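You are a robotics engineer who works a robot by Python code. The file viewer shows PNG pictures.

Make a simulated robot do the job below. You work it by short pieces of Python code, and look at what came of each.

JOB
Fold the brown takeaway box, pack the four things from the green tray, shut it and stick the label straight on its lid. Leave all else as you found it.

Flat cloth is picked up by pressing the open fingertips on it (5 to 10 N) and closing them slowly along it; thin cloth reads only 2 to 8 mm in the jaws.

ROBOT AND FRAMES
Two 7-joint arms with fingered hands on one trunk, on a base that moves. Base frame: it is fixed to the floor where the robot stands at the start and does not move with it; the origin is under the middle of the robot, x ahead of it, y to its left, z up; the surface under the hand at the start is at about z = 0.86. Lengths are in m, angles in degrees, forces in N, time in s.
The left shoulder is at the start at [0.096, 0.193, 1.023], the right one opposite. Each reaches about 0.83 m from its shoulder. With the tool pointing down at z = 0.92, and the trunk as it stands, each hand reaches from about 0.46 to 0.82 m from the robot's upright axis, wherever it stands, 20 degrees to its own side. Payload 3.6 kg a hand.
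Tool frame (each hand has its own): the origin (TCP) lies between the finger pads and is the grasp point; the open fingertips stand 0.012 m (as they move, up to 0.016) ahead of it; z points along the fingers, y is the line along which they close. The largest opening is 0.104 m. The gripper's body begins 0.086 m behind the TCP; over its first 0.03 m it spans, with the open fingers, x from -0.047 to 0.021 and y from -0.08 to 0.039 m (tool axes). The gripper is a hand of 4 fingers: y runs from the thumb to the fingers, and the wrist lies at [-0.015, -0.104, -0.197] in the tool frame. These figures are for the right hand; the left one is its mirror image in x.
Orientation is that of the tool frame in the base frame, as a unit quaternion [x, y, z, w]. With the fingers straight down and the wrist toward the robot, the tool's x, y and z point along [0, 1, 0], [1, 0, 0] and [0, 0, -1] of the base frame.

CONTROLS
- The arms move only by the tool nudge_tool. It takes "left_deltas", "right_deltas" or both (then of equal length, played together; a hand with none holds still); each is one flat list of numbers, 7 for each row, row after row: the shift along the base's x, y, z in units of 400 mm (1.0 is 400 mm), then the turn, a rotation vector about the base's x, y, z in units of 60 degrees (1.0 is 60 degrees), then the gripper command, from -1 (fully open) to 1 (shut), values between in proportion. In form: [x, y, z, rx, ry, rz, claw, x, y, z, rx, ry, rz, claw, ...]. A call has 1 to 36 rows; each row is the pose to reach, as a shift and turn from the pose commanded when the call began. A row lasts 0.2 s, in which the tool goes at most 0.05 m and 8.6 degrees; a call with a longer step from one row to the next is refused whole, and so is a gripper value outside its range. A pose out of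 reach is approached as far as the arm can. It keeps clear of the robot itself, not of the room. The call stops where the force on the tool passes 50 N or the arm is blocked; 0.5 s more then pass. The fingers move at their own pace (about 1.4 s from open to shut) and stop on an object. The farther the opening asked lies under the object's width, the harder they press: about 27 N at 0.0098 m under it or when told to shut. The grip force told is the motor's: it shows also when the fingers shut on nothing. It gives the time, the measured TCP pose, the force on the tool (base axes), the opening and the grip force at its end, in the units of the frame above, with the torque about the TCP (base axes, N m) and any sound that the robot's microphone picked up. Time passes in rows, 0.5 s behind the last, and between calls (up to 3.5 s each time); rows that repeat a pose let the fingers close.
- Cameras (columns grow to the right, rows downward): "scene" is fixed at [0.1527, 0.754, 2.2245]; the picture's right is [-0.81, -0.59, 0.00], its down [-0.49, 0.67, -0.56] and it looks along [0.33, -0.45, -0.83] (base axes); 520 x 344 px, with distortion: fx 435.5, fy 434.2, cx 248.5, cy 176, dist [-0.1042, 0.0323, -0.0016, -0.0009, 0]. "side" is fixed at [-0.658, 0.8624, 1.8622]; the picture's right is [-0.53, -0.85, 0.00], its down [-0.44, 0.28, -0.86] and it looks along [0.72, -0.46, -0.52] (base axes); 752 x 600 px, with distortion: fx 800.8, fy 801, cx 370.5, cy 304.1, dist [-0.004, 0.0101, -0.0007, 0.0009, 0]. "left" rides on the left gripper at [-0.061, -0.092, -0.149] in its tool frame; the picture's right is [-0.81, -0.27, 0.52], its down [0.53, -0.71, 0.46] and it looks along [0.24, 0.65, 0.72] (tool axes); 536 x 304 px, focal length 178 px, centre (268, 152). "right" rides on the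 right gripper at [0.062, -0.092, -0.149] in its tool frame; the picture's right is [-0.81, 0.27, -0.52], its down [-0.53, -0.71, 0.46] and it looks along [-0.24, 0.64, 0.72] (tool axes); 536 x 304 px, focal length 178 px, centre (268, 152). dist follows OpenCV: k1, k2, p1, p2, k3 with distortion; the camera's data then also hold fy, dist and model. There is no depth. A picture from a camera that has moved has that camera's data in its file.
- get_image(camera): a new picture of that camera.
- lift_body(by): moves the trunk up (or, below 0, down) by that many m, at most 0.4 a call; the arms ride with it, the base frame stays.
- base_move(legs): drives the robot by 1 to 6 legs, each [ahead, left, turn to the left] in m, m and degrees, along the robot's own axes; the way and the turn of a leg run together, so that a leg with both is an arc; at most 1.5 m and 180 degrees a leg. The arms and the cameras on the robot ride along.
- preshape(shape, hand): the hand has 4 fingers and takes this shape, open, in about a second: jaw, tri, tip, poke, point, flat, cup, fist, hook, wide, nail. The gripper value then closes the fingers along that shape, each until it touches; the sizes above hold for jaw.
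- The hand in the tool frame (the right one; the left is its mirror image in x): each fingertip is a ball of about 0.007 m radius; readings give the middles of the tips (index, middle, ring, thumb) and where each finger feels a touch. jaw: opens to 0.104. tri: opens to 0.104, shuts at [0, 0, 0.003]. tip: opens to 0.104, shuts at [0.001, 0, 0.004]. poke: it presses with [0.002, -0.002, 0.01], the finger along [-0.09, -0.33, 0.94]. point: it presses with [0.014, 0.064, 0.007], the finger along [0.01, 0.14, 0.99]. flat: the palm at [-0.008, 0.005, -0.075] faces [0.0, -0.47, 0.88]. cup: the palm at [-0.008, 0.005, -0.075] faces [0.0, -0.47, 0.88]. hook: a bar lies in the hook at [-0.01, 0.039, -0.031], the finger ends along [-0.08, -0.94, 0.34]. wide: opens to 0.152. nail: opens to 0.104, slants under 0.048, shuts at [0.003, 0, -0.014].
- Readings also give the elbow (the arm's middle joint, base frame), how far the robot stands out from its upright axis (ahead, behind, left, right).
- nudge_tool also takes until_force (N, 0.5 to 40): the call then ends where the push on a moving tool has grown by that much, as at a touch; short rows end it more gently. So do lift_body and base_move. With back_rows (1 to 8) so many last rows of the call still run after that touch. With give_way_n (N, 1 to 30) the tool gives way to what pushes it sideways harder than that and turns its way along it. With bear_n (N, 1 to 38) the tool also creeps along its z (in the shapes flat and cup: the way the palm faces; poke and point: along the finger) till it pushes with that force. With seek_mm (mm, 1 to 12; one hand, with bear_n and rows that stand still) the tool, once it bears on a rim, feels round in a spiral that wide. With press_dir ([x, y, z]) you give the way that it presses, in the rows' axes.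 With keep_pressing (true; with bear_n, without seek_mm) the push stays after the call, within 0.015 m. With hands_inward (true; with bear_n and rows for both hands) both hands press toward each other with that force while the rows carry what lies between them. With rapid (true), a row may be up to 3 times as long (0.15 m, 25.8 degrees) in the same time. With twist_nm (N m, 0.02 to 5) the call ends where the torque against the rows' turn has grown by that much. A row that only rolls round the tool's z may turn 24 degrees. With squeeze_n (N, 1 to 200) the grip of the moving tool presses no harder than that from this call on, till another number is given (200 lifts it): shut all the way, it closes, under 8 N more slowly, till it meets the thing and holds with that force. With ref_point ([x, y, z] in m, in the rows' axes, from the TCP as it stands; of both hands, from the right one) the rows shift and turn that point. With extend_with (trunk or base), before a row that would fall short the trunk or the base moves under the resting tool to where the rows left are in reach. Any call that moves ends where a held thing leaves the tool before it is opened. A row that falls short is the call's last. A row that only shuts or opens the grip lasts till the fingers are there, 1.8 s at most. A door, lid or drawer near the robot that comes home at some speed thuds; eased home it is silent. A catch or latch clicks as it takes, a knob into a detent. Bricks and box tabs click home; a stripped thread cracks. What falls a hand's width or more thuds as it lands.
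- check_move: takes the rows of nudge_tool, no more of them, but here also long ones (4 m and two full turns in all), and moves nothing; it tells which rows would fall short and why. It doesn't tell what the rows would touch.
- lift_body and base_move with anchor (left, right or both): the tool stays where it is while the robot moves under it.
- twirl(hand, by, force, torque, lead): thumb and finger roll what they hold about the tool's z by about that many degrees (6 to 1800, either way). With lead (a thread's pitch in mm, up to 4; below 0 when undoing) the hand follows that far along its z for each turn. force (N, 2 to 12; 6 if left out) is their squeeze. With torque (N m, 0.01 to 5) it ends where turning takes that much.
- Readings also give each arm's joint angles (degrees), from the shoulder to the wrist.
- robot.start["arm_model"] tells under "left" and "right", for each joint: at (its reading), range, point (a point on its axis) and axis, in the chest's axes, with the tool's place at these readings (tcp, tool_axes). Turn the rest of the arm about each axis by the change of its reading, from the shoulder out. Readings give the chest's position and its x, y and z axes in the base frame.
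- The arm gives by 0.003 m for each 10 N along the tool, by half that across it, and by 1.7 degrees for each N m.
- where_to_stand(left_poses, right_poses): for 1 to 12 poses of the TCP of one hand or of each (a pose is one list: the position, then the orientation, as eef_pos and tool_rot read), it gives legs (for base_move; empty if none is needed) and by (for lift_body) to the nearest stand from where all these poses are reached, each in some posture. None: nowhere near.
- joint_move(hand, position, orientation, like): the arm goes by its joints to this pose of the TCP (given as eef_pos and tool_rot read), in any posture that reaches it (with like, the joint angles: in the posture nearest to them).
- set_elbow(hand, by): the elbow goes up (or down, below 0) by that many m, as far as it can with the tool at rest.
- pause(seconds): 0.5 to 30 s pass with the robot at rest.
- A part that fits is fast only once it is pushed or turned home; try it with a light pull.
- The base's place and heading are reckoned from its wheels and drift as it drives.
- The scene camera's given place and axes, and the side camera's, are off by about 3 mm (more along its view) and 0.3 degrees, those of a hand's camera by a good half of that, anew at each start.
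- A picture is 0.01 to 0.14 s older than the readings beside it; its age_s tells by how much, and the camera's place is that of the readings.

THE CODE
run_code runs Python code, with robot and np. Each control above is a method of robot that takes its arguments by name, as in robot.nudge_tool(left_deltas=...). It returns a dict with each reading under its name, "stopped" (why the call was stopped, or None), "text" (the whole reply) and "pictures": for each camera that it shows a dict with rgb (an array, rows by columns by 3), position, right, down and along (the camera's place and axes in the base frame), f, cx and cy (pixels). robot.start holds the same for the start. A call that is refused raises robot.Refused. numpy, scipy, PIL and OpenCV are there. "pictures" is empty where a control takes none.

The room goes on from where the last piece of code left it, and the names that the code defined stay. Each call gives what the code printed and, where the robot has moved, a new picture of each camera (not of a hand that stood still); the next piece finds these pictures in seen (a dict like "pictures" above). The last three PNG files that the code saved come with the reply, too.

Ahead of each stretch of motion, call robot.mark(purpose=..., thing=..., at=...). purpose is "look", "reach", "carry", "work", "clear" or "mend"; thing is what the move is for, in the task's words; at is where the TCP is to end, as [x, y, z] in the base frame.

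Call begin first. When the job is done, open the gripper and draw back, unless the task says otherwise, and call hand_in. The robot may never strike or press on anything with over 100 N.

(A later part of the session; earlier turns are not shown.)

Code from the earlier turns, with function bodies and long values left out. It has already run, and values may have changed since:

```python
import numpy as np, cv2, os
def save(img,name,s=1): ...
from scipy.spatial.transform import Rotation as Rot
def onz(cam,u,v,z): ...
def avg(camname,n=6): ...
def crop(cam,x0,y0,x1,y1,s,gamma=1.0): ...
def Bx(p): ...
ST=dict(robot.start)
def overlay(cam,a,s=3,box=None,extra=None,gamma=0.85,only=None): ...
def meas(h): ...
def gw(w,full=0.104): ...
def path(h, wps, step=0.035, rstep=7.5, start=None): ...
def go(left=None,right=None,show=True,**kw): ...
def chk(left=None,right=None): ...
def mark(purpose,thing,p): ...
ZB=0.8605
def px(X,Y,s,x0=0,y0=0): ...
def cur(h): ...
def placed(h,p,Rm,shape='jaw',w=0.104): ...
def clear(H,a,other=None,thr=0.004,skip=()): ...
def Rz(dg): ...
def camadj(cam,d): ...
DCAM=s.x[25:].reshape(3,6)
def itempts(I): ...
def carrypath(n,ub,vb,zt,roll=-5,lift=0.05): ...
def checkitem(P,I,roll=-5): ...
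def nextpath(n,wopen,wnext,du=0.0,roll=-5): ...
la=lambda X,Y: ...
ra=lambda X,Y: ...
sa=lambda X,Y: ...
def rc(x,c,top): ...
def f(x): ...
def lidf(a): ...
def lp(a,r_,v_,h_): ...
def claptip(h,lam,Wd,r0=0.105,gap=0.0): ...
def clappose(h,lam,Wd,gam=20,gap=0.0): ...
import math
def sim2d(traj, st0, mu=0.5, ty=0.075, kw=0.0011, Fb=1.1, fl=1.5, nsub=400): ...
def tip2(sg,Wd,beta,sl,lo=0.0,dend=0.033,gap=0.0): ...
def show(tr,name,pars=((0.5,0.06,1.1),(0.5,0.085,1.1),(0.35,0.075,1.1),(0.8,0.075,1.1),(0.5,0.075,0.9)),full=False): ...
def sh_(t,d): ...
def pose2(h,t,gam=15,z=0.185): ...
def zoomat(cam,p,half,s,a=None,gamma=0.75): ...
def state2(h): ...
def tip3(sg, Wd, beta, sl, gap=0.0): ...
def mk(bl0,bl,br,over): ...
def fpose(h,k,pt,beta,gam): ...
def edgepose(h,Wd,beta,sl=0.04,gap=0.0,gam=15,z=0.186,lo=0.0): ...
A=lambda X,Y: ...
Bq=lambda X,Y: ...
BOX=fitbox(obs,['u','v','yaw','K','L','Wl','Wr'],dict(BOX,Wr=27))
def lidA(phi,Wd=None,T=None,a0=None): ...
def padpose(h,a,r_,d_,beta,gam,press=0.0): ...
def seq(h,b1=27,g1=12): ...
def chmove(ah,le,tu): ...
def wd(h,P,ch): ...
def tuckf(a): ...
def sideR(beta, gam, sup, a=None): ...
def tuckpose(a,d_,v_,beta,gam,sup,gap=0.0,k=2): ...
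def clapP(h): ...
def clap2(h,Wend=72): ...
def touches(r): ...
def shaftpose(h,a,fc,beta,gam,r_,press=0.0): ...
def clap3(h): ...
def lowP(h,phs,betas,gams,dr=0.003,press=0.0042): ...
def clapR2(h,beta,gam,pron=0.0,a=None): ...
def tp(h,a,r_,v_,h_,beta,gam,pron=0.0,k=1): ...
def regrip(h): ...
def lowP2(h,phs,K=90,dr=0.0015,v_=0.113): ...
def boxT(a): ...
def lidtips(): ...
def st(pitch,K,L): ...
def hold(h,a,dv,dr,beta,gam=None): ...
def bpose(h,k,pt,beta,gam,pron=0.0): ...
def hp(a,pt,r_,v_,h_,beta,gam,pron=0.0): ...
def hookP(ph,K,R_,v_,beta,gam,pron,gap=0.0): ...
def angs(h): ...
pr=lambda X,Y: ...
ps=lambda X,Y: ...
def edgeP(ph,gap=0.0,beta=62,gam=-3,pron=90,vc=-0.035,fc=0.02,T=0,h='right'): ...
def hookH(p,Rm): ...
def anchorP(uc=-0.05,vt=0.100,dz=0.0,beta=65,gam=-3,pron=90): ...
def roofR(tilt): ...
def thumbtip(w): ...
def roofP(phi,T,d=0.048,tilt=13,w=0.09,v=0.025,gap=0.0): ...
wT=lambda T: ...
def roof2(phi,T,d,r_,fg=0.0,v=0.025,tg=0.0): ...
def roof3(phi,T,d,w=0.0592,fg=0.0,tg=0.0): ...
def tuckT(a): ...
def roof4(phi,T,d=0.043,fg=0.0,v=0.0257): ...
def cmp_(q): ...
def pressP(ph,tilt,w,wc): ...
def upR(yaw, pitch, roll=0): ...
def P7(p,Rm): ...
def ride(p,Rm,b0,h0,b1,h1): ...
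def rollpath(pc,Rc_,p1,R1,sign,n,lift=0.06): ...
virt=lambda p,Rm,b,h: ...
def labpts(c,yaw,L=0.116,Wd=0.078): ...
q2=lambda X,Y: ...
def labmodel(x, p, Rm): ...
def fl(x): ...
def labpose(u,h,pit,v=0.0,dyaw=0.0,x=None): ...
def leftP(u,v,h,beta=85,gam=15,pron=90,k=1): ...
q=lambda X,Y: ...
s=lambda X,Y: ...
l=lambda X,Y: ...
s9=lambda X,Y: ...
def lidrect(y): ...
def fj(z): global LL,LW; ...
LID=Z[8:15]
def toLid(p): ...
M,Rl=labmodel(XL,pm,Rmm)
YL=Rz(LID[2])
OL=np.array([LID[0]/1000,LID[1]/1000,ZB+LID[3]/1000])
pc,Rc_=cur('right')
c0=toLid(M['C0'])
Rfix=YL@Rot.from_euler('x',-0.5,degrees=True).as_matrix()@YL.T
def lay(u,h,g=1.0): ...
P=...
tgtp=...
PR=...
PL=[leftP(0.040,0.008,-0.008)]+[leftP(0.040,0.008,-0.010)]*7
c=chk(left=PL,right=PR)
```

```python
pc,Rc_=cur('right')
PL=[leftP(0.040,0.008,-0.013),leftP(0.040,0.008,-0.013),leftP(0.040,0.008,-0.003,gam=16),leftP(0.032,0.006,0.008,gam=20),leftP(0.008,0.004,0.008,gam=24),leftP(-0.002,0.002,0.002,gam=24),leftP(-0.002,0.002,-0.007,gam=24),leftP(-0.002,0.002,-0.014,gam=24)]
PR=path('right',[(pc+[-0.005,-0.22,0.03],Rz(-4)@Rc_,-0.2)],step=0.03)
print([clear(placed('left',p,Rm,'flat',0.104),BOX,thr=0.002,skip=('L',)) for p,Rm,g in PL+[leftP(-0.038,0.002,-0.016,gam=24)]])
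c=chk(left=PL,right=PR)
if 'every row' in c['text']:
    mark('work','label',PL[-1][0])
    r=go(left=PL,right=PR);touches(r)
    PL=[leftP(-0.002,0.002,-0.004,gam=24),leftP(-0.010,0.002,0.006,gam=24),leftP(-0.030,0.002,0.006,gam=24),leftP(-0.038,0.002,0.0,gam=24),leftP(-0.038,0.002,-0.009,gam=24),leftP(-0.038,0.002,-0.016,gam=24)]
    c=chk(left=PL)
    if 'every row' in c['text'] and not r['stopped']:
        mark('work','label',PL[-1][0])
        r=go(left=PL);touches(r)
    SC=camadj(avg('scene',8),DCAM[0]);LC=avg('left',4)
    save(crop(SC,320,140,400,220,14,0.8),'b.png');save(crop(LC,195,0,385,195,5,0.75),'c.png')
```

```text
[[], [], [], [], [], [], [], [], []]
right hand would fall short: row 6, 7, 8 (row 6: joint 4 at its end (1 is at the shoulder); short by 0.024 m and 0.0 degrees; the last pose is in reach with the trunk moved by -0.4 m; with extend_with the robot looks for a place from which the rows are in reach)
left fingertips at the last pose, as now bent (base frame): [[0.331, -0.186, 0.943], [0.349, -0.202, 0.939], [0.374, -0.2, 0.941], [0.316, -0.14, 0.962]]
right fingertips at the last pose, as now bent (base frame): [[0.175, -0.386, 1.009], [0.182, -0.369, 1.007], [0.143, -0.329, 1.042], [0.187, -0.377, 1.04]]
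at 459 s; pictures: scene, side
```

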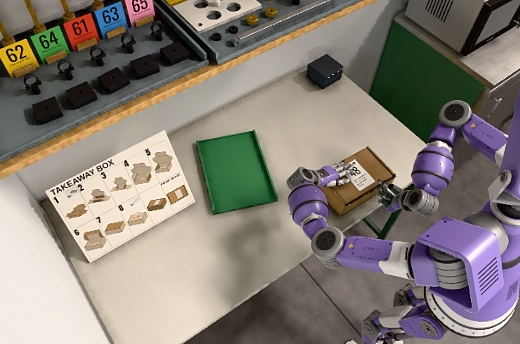

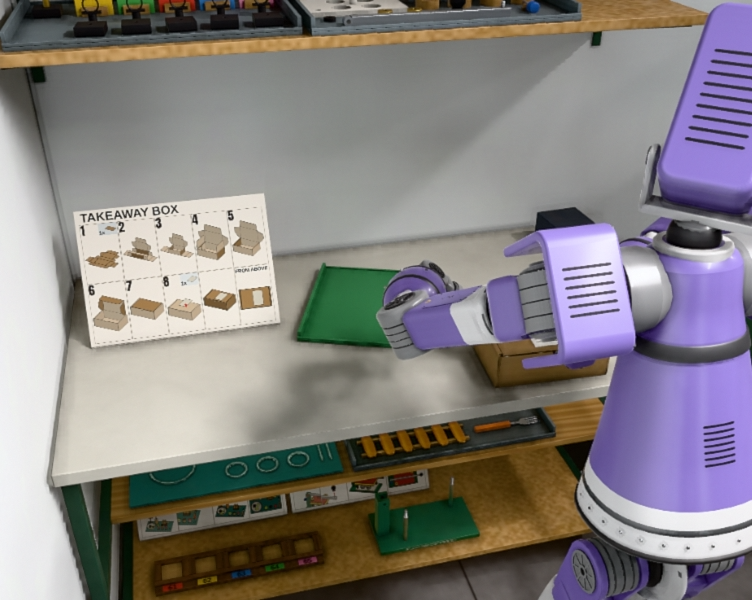

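```python
PL=[leftP(0.040,0.008,-0.013),leftP(0.040,0.008,-0.013),leftP(0.040,0.008,-0.003,gam=16),leftP(0.032,0.006,0.008,gam=20),leftP(0.008,0.004,0.008,gam=24),leftP(-0.002,0.002,0.002,gam=24),leftP(-0.002,0.002,-0.007,gam=24),leftP(-0.002,0.002,-0.014,gam=24)]
PR=path('right',[(np.array([-0.135,-0.19,1.035]),upR(-10,6),-1)],step=0.035)
print(len(PR),[clear(placed('right',p,Rm,'jaw',0.052*(1-g)),BOX,placed('left',*meas('left'),'flat',0.104),thr=0.01) for p,Rm,g in PR])
c=chk(left=PL,right=PR)
if 'every row' in c['text']:
    mark('work','label',PL[-1][0])
    r=go(left=PL,right=PR);touches(r)
    PL=[leftP(-0.002,0.002,-0.004,gam=24),leftP(-0.010,0.002,0.006,gam=24),leftP(-0.030,0.002,0.006,gam=24),leftP(-0.038,0.002,0.0,gam=24),leftP(-0.038,0.002,-0.009,gam=24),leftP(-0.038,0.002,-0.016,gam=24)]
    c=chk(left=PL)
    if 'every row' in c['text'] and not r['stopped']:
        mark('work','label',PL[-1][0])
        r=go(left=PL);touches(r)
    SC=camadj(avg('scene',8),DCAM[0]);LC=avg('left',4)
    save(crop(SC,320,140,400,220,14,0.8),'b.png');save(crop(LC,195,0,385,195,5,0.75),'c.png')
```

```text
8 [[], [], [], [], [], [], [], []]
every row is in reach
left fingertips at the last pose, as now bent (base frame): [[0.331, -0.186, 0.943], [0.349, -0.202, 0.939], [0.374, -0.2, 0.941], [0.316, -0.14, 0.962]]
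right fingertips at the last pose, as now bent (base frame): [[0.239, -0.446, 1.019], [0.247, -0.43, 1.019], [0.204, -0.389, 1.048], [0.245, -0.439, 1.052]]
t 461.0 stopped: None
  left B [-0.1161  0.1697  0.914 ] y [ 0.03 -1.    0.09] z [ 0.01 -0.09 -1.  ] F_B [-0.1  2.6  5.5] w 0.096 gf 0.1 q [63.5, 36.6, -73.5, 80.7, -79.7, 54.2, 118.8]
  right B [-0.1369 -0.1889  1.0369] y [-0.1   0.02 -0.99] z [ 0.98 -0.17 -0.1 ] F_B [-0.1 -0.3 -0.1] w 0.0953 gf 0.1 q [95.0, 72.0, -121.8, 134.8, 11.5, -66.2, -79.7]
  > left_touch: [-, [0.0109, 0.1078, -0.0177], [0.0331, 0.0979, -0.0194], -]
  > left joints allow a turn about the tool's z of: [350.0, -30.0]
  > right joints allow a turn about the tool's z of: [50.0, -70.0]
left 1 f 0.0867 n -0.0664 r,v,h [0.0747 0.0005 0.0023] box [-0.002   0.0005  0.0813]
left 2 f 0.0772 n -0.0632 r,v,h [0.0534 0.0124 0.0025] box [0.0192 0.0124 0.0822]
left deflection n [ 0.6 -4.7 -1.2] x [-0.6 -0.6 -2.2]
every row is in reach
left fingertips at the last pose, as now bent (base frame): [[0.298, -0.173, 0.941], [0.315, -0.192, 0.94], [0.339, -0.188, 0.941], [0.282, -0.126, 0.96]]
t 462.7 stopped: None
  left B [-0.1528  0.1724  0.9131] y [ 0.03 -0.99  0.1 ] z [ 0.01 -0.1  -0.99] F_B [-0.6  4.   8.4] w 0.096 gf 0.1 q [61.1, 41.8, -74.5, 90.8, -82.6, 50.7, 123.6]
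  > left_touch: [-, [0.0113, 0.1081, -0.0177], [0.033, 0.0969, -0.0191], -]
  > left joints allow a turn about the tool's z of: [350.0, -30.0]
left 1 f 0.0870 n -0.0665 r,v,h [0.1107 0.001  0.0034] box [-0.0381  0.001   0.0813]
left 2 f 0.0765 n -0.0625 r,v,h [0.0901 0.0142 0.0032] box [-0.0175  0.0142  0.0817]
left deflection n [ 0.6 -2.7 -0.3] x [-0.6 -1.  -1.2]
at 463 s; pictures: scene, right, left, side, b.png, c.png
```

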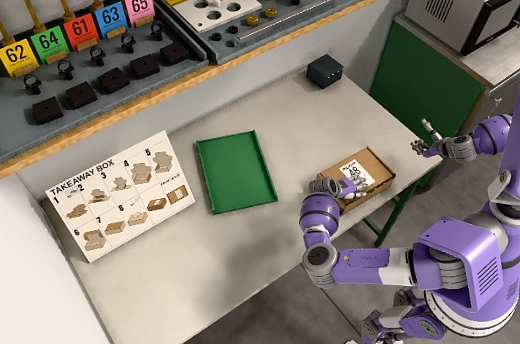

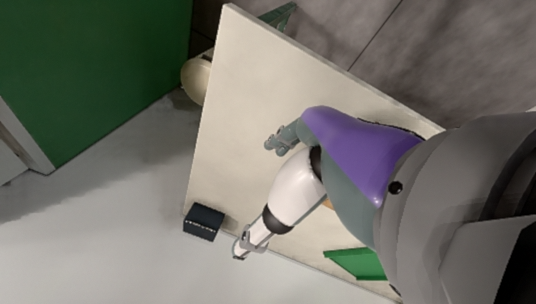

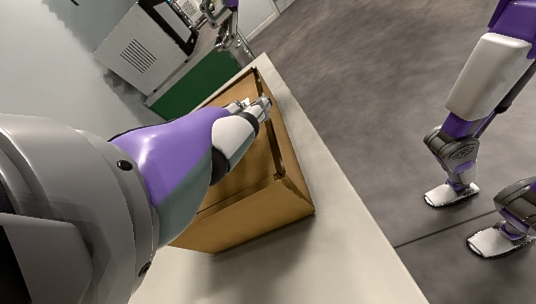

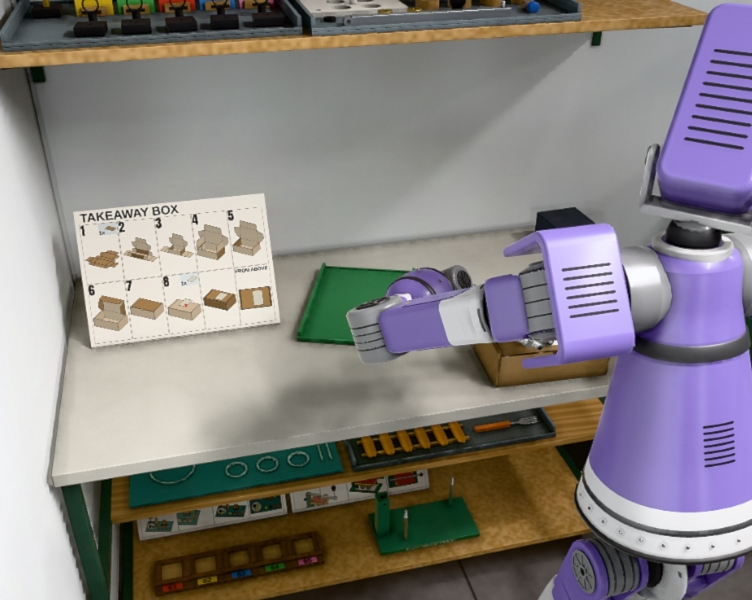

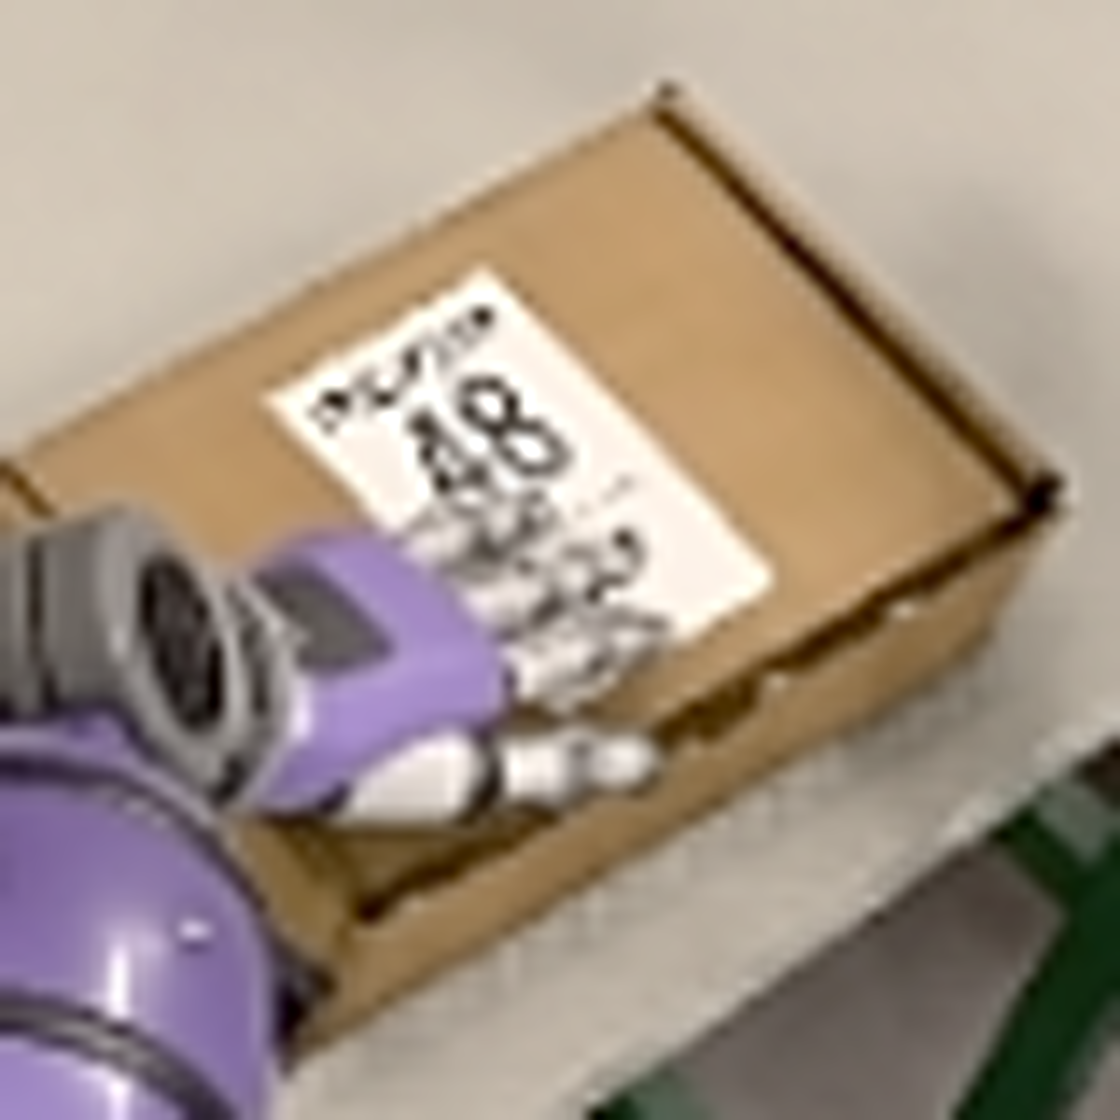

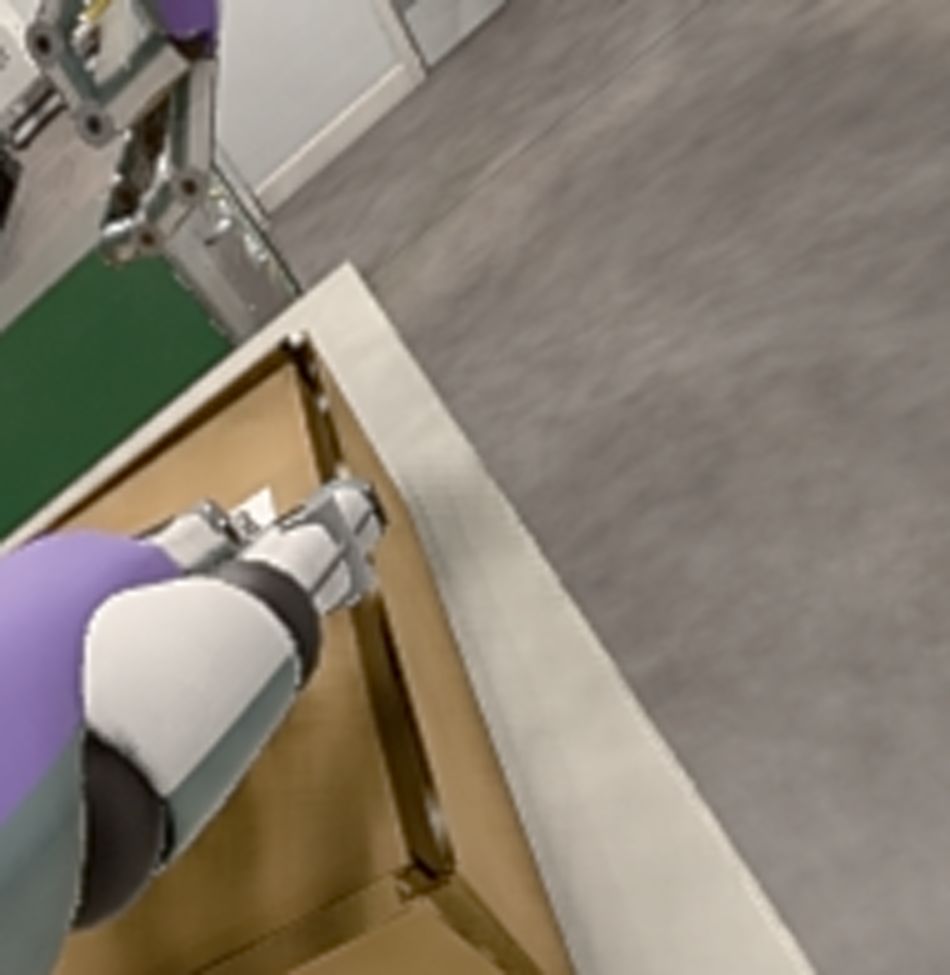

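```python
PL=[leftP(-0.038,0.005,-0.020,gam=24),leftP(-0.038,0.007,-0.023,gam=24),leftP(-0.038,0.008,-0.025,gam=24)]
mark('work','label',PL[-1][0])
r=go(left=PL,until_force=9);touches(r)
p0,R0l,_=leftP(-0.038,0.004,-0.008,gam=24)
PL=[(p0,R0l,-1),leftP(-0.038,0.004,0.004,gam=24),leftP(-0.038,0.012,0.025,gam=24)]
PL+=path('left',[(np.array([-0.21,0.31,1.0]),clapR2('left',60,8,90),-1)],start=PL[-1],step=0.035)
print([clear(placed('left',p,Rm,'flat',0.104),BOX,thr=0.006) for p,Rm,g in PL[2:]])
c=chk(left=PL)
if 'every row' in c['text']:
    mark('clear','label',PL[-1][0])
    r=go(left=PL);touches(r)
    SC=camadj(avg('scene',12),DCAM[0]);LC=avg('left',6);SD=camadj(avg('side',8),DCAM[1])
    save(crop(SC,305,135,405,225,12,0.9),'b.png');save(crop(LC,195,20,385,215,5,0.75),'c.png');save(crop(SD,455,300,635,410,7,0.8),'a.png')
```

```text
t 464.3 stopped: None
  left B [-0.1511  0.1743  0.9069] y [ 0.02 -0.99  0.12] z [ 0.01 -0.12 -0.99] F_B [-1.7 -2.1 12.2] w 0.0002 gf 0.0 q [60.0, 41.8, -73.9, 89.5, -81.1, 50.3, 120.6]
  > left_touch: [[-0.0118, 0.0963, -0.0222], [0.0107, 0.1093, -0.0205], [0.0338, 0.0996, -0.0218], -]
  > left joints allow a turn about the tool's z of: [350.0, -30.0]
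left 0 f 0.0745 n -0.0649 r,v,h [0.1341 0.0135 0.0025] box [-0.0614  0.0135  0.0796]
left 1 f 0.0867 n -0.0696 r,v,h [0.1105 0.0024 0.0018] box [-0.0378  0.0024  0.0797]
left 2 f 0.0776 n -0.0661 r,v,h [0.0884 0.0142 0.0015] box [-0.0157  0.0142  0.0801]
left deflection n [-2.3 -6.8 -3.3] x [-1.1 -0.8 -0.3]
[[], [], [], [], [], []]
every row is in reach
left fingertips at the last pose, as now bent (base frame): [[0.323, -0.02, 1.059], [0.347, -0.029, 1.061], [0.367, -0.015, 1.059], [0.288, 0.02, 1.064]]
t 466.6 stopped: None
  left B [-0.2112  0.3109  1.001 ] y [ 0.42 -0.84  0.35] z [ 0.16 -0.31 -0.94] F_B [0.2 0.2 0.2] w 0.0002 gf 0.1 q [42.0, 81.6, -60.5, 116.5, -51.7, 27.4, 110.1]
  > left joints allow a turn about the tool's z of: [320.0, -10.0]
left deflection n [ 1.  -0.4  5.5] x [ 0.   0.5 -1.8]
at 468 s; pictures: scene, left, side, b.png, c.png, a.png
```

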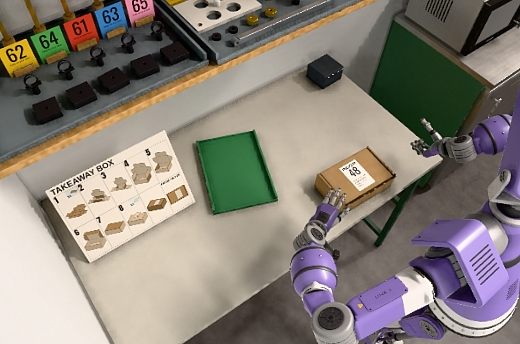

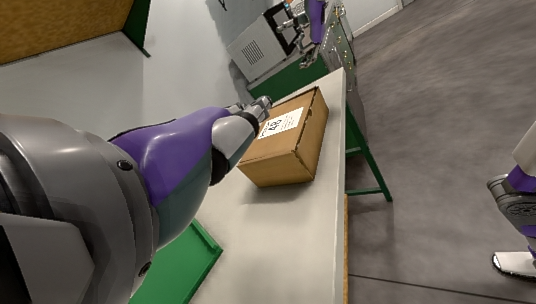

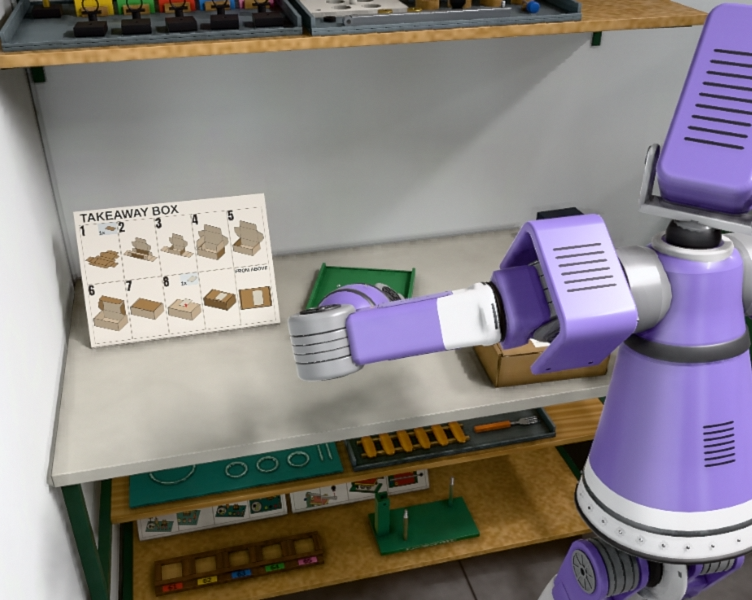

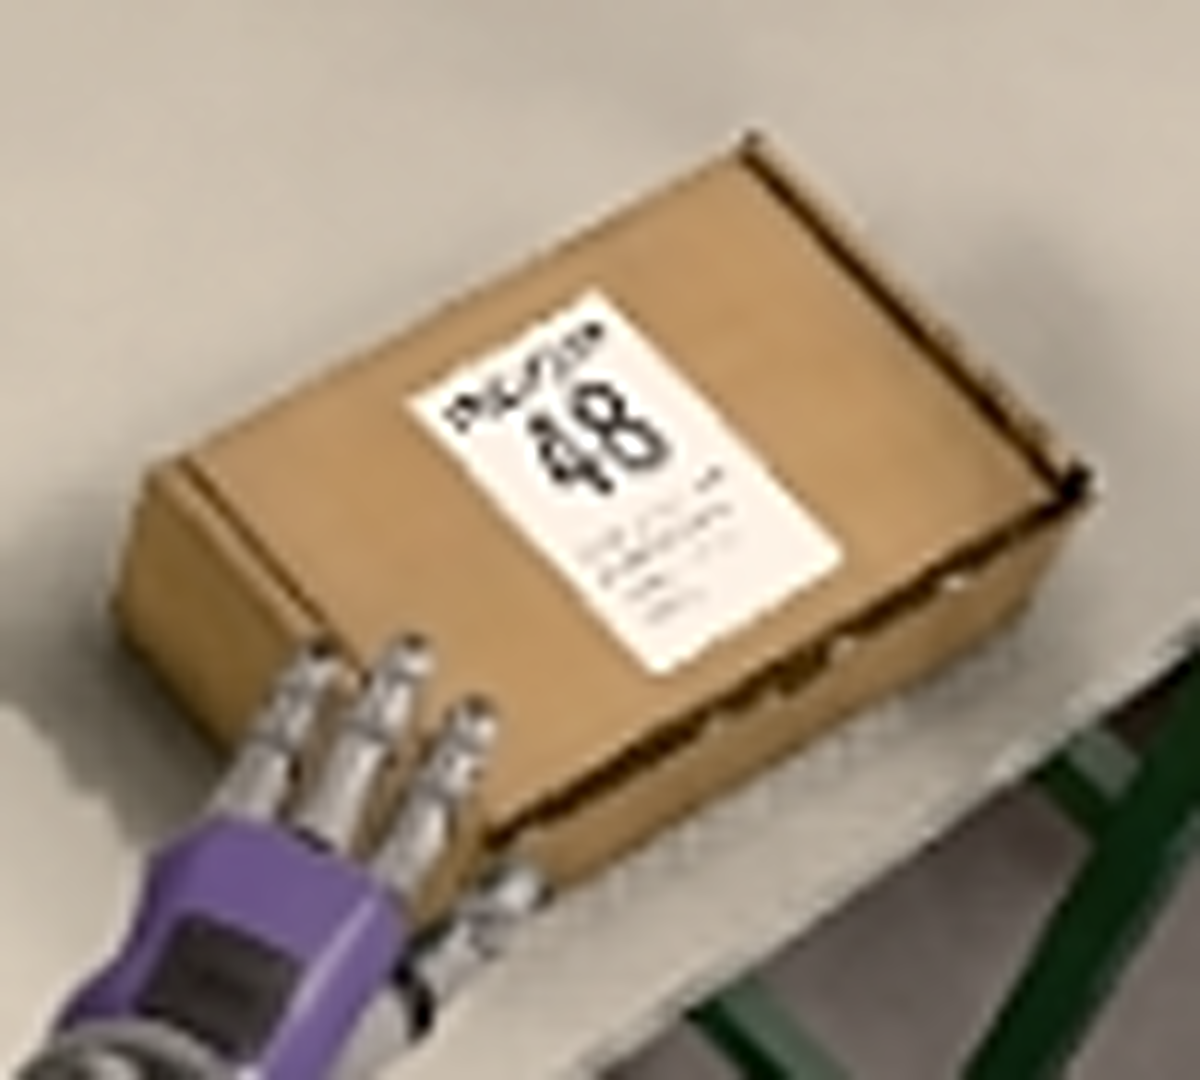

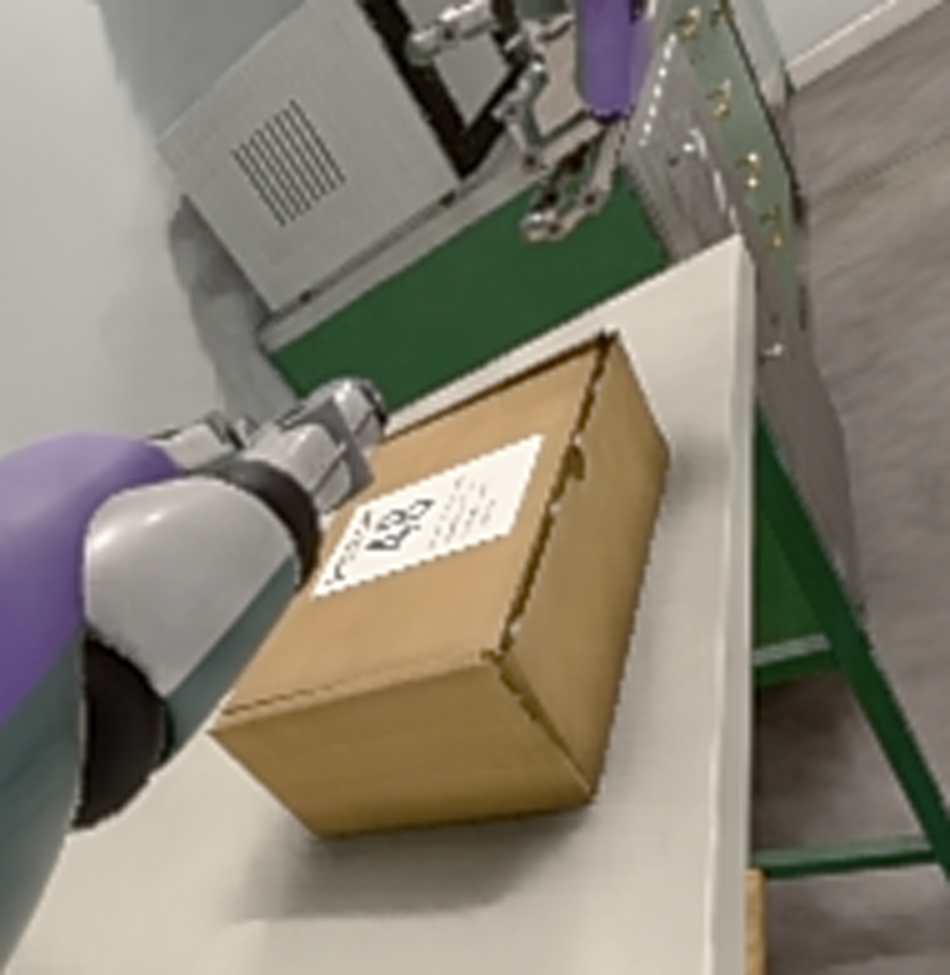

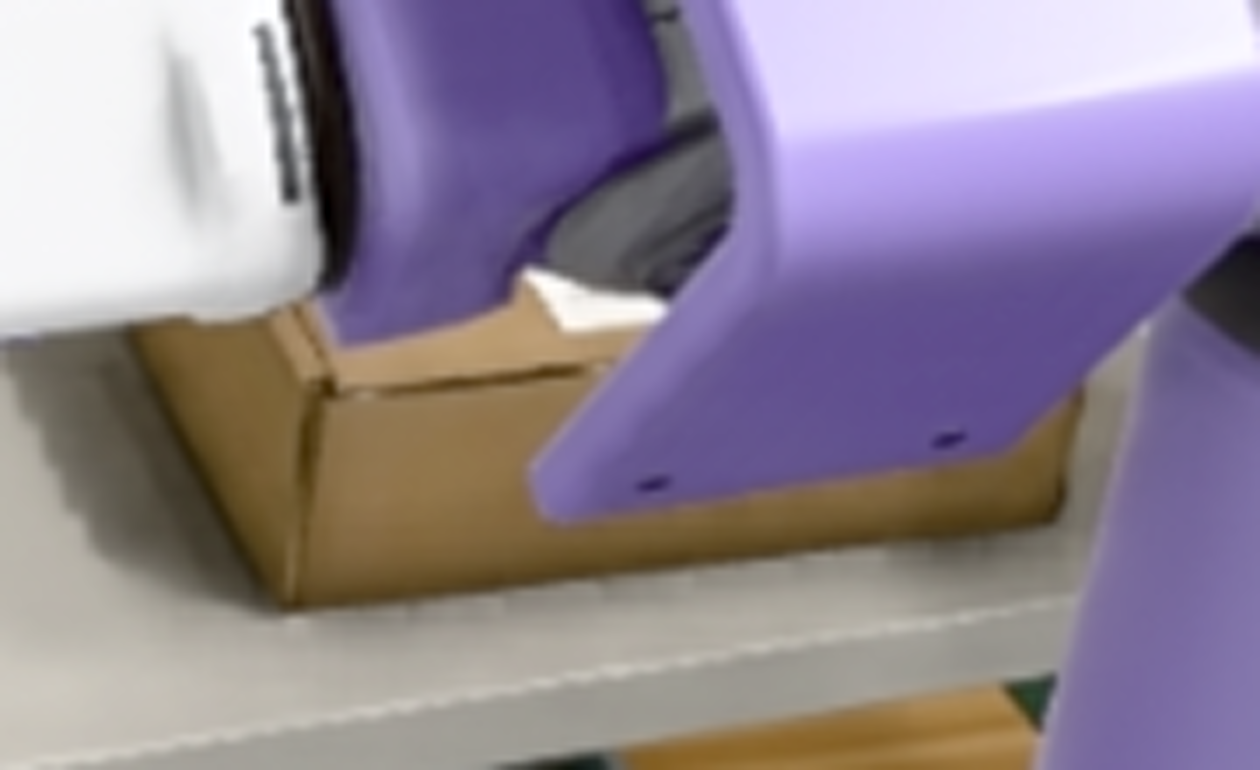

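```python
s=lambda X,Y:px(X,Y,12,305,135)
def onlid(xy):
    p=Bx(onz(SC,*s(*xy),OL[2]));u=toLid(p)[0];return toLid(Bx(onz(SC,*s(*xy),OL[2]+u*math.radians(2.3))))[:2]
lab=np.array([onlid(x) for x in ((404,402),(596,285),(848,558),(657,681))]);lid=np.array([onlid(x) for x in ((197,464),(737,157),(1050,497),(487,822))])
def ang(q_): 
    d=(q_[0]-q_[3])+(q_[1]-q_[2]);e=(q_[0]-q_[1])+(q_[3]-q_[2]);return math.degrees(math.atan2(d[1],d[0])),math.degrees(math.atan2(e[1],e[0]))-90
print('label',lab.round(4).tolist(),ang(lab));print('lid',lid.round(4).tolist(),ang(lid));print('offset',(lab.mean(0)-lid.mean(0)).round(4))
for h in('left','right'):
    p,Rm=meas(h);print(h,[toLid(p+Rm@np.array(x)).round(3).tolist() for x in ST[h+'_fingertips']],ST.get(h+'_touch'))
S0p=robot.start['pictures']
save(np.vstack([cv2.resize(S0p['scene']['rgb'],None,fx=2,fy=2,interpolation=cv2.INTER_CUBIC),cv2.resize(np.asarray(SC['rgb']).astype(np.uint8),None,fx=2,fy=2,interpolation=cv2.INTER_CUBIC)]),'a.png')
save(np.hstack([S0p['side']['rgb'],np.asarray(SD['rgb']).astype(np.uint8)]),'b.png')
```

```text
label [[0.0531, 0.0481], [0.056, -0.0307], [-0.0608, -0.0325], [-0.0633, 0.0451]] (1.196205832176098, 1.9883675672004557)
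lid [[0.0681, 0.1161], [0.0706, -0.1012], [-0.077, -0.1008], [-0.0738, 0.1185]] (-0.5532278157864238, -0.08327738662563888)
offset [-0.0008 -0.0006]
left [[-0.092, 0.163, 0.115], [-0.068, 0.166, 0.114], [-0.055, 0.185, 0.11], [-0.139, 0.188, 0.123]] [[-0.0118, 0.0963, -0.0222], [0.0107, 0.1093, -0.0205], [0.0338, 0.0996, -0.0218], None]
right [[-0.023, -0.263, 0.037], [-0.02, -0.245, 0.036], [-0.069, -0.224, 0.108], [-0.011, -0.255, 0.154]] [[0.0074, 0.001, 0.0026], [-0.0074, -0.0022, 0.0034], None, [-0.0008, -0.001, 0.004]]
at 468 s; pictures: a.png, b.png
```

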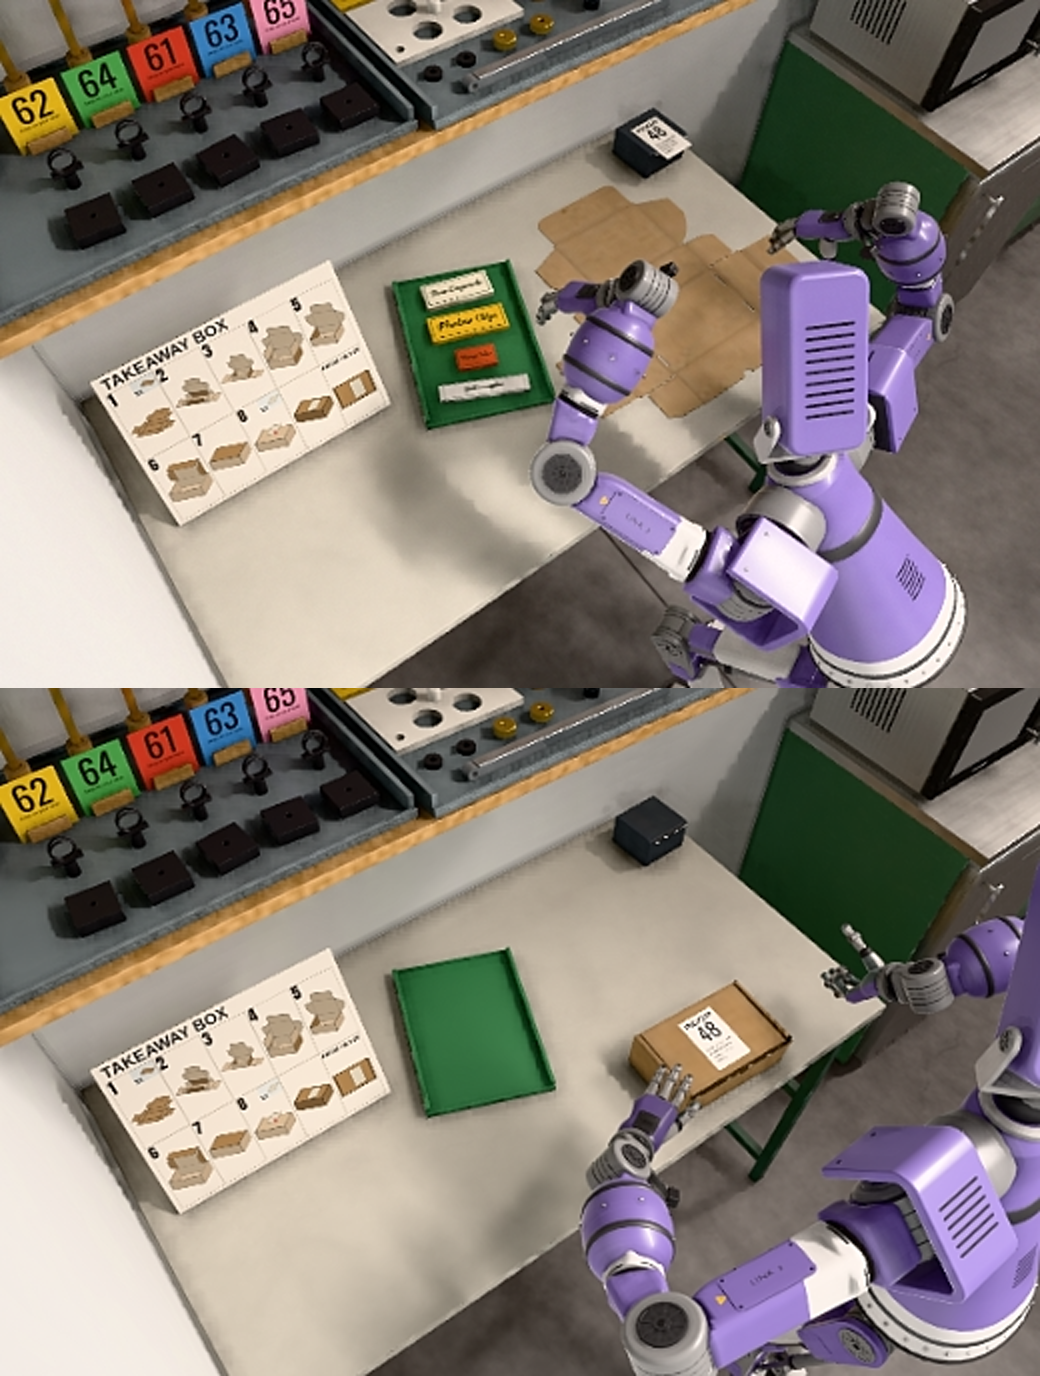

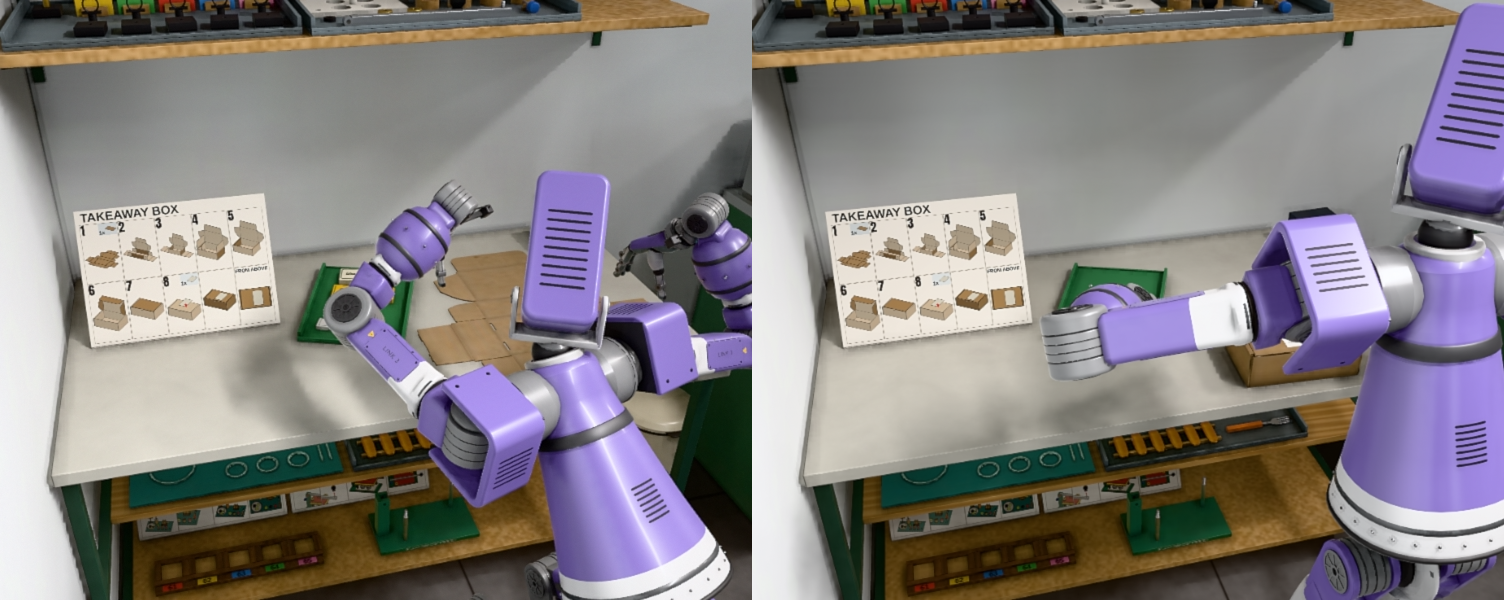

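Request:
hand_in()

```text
Handed in.
```

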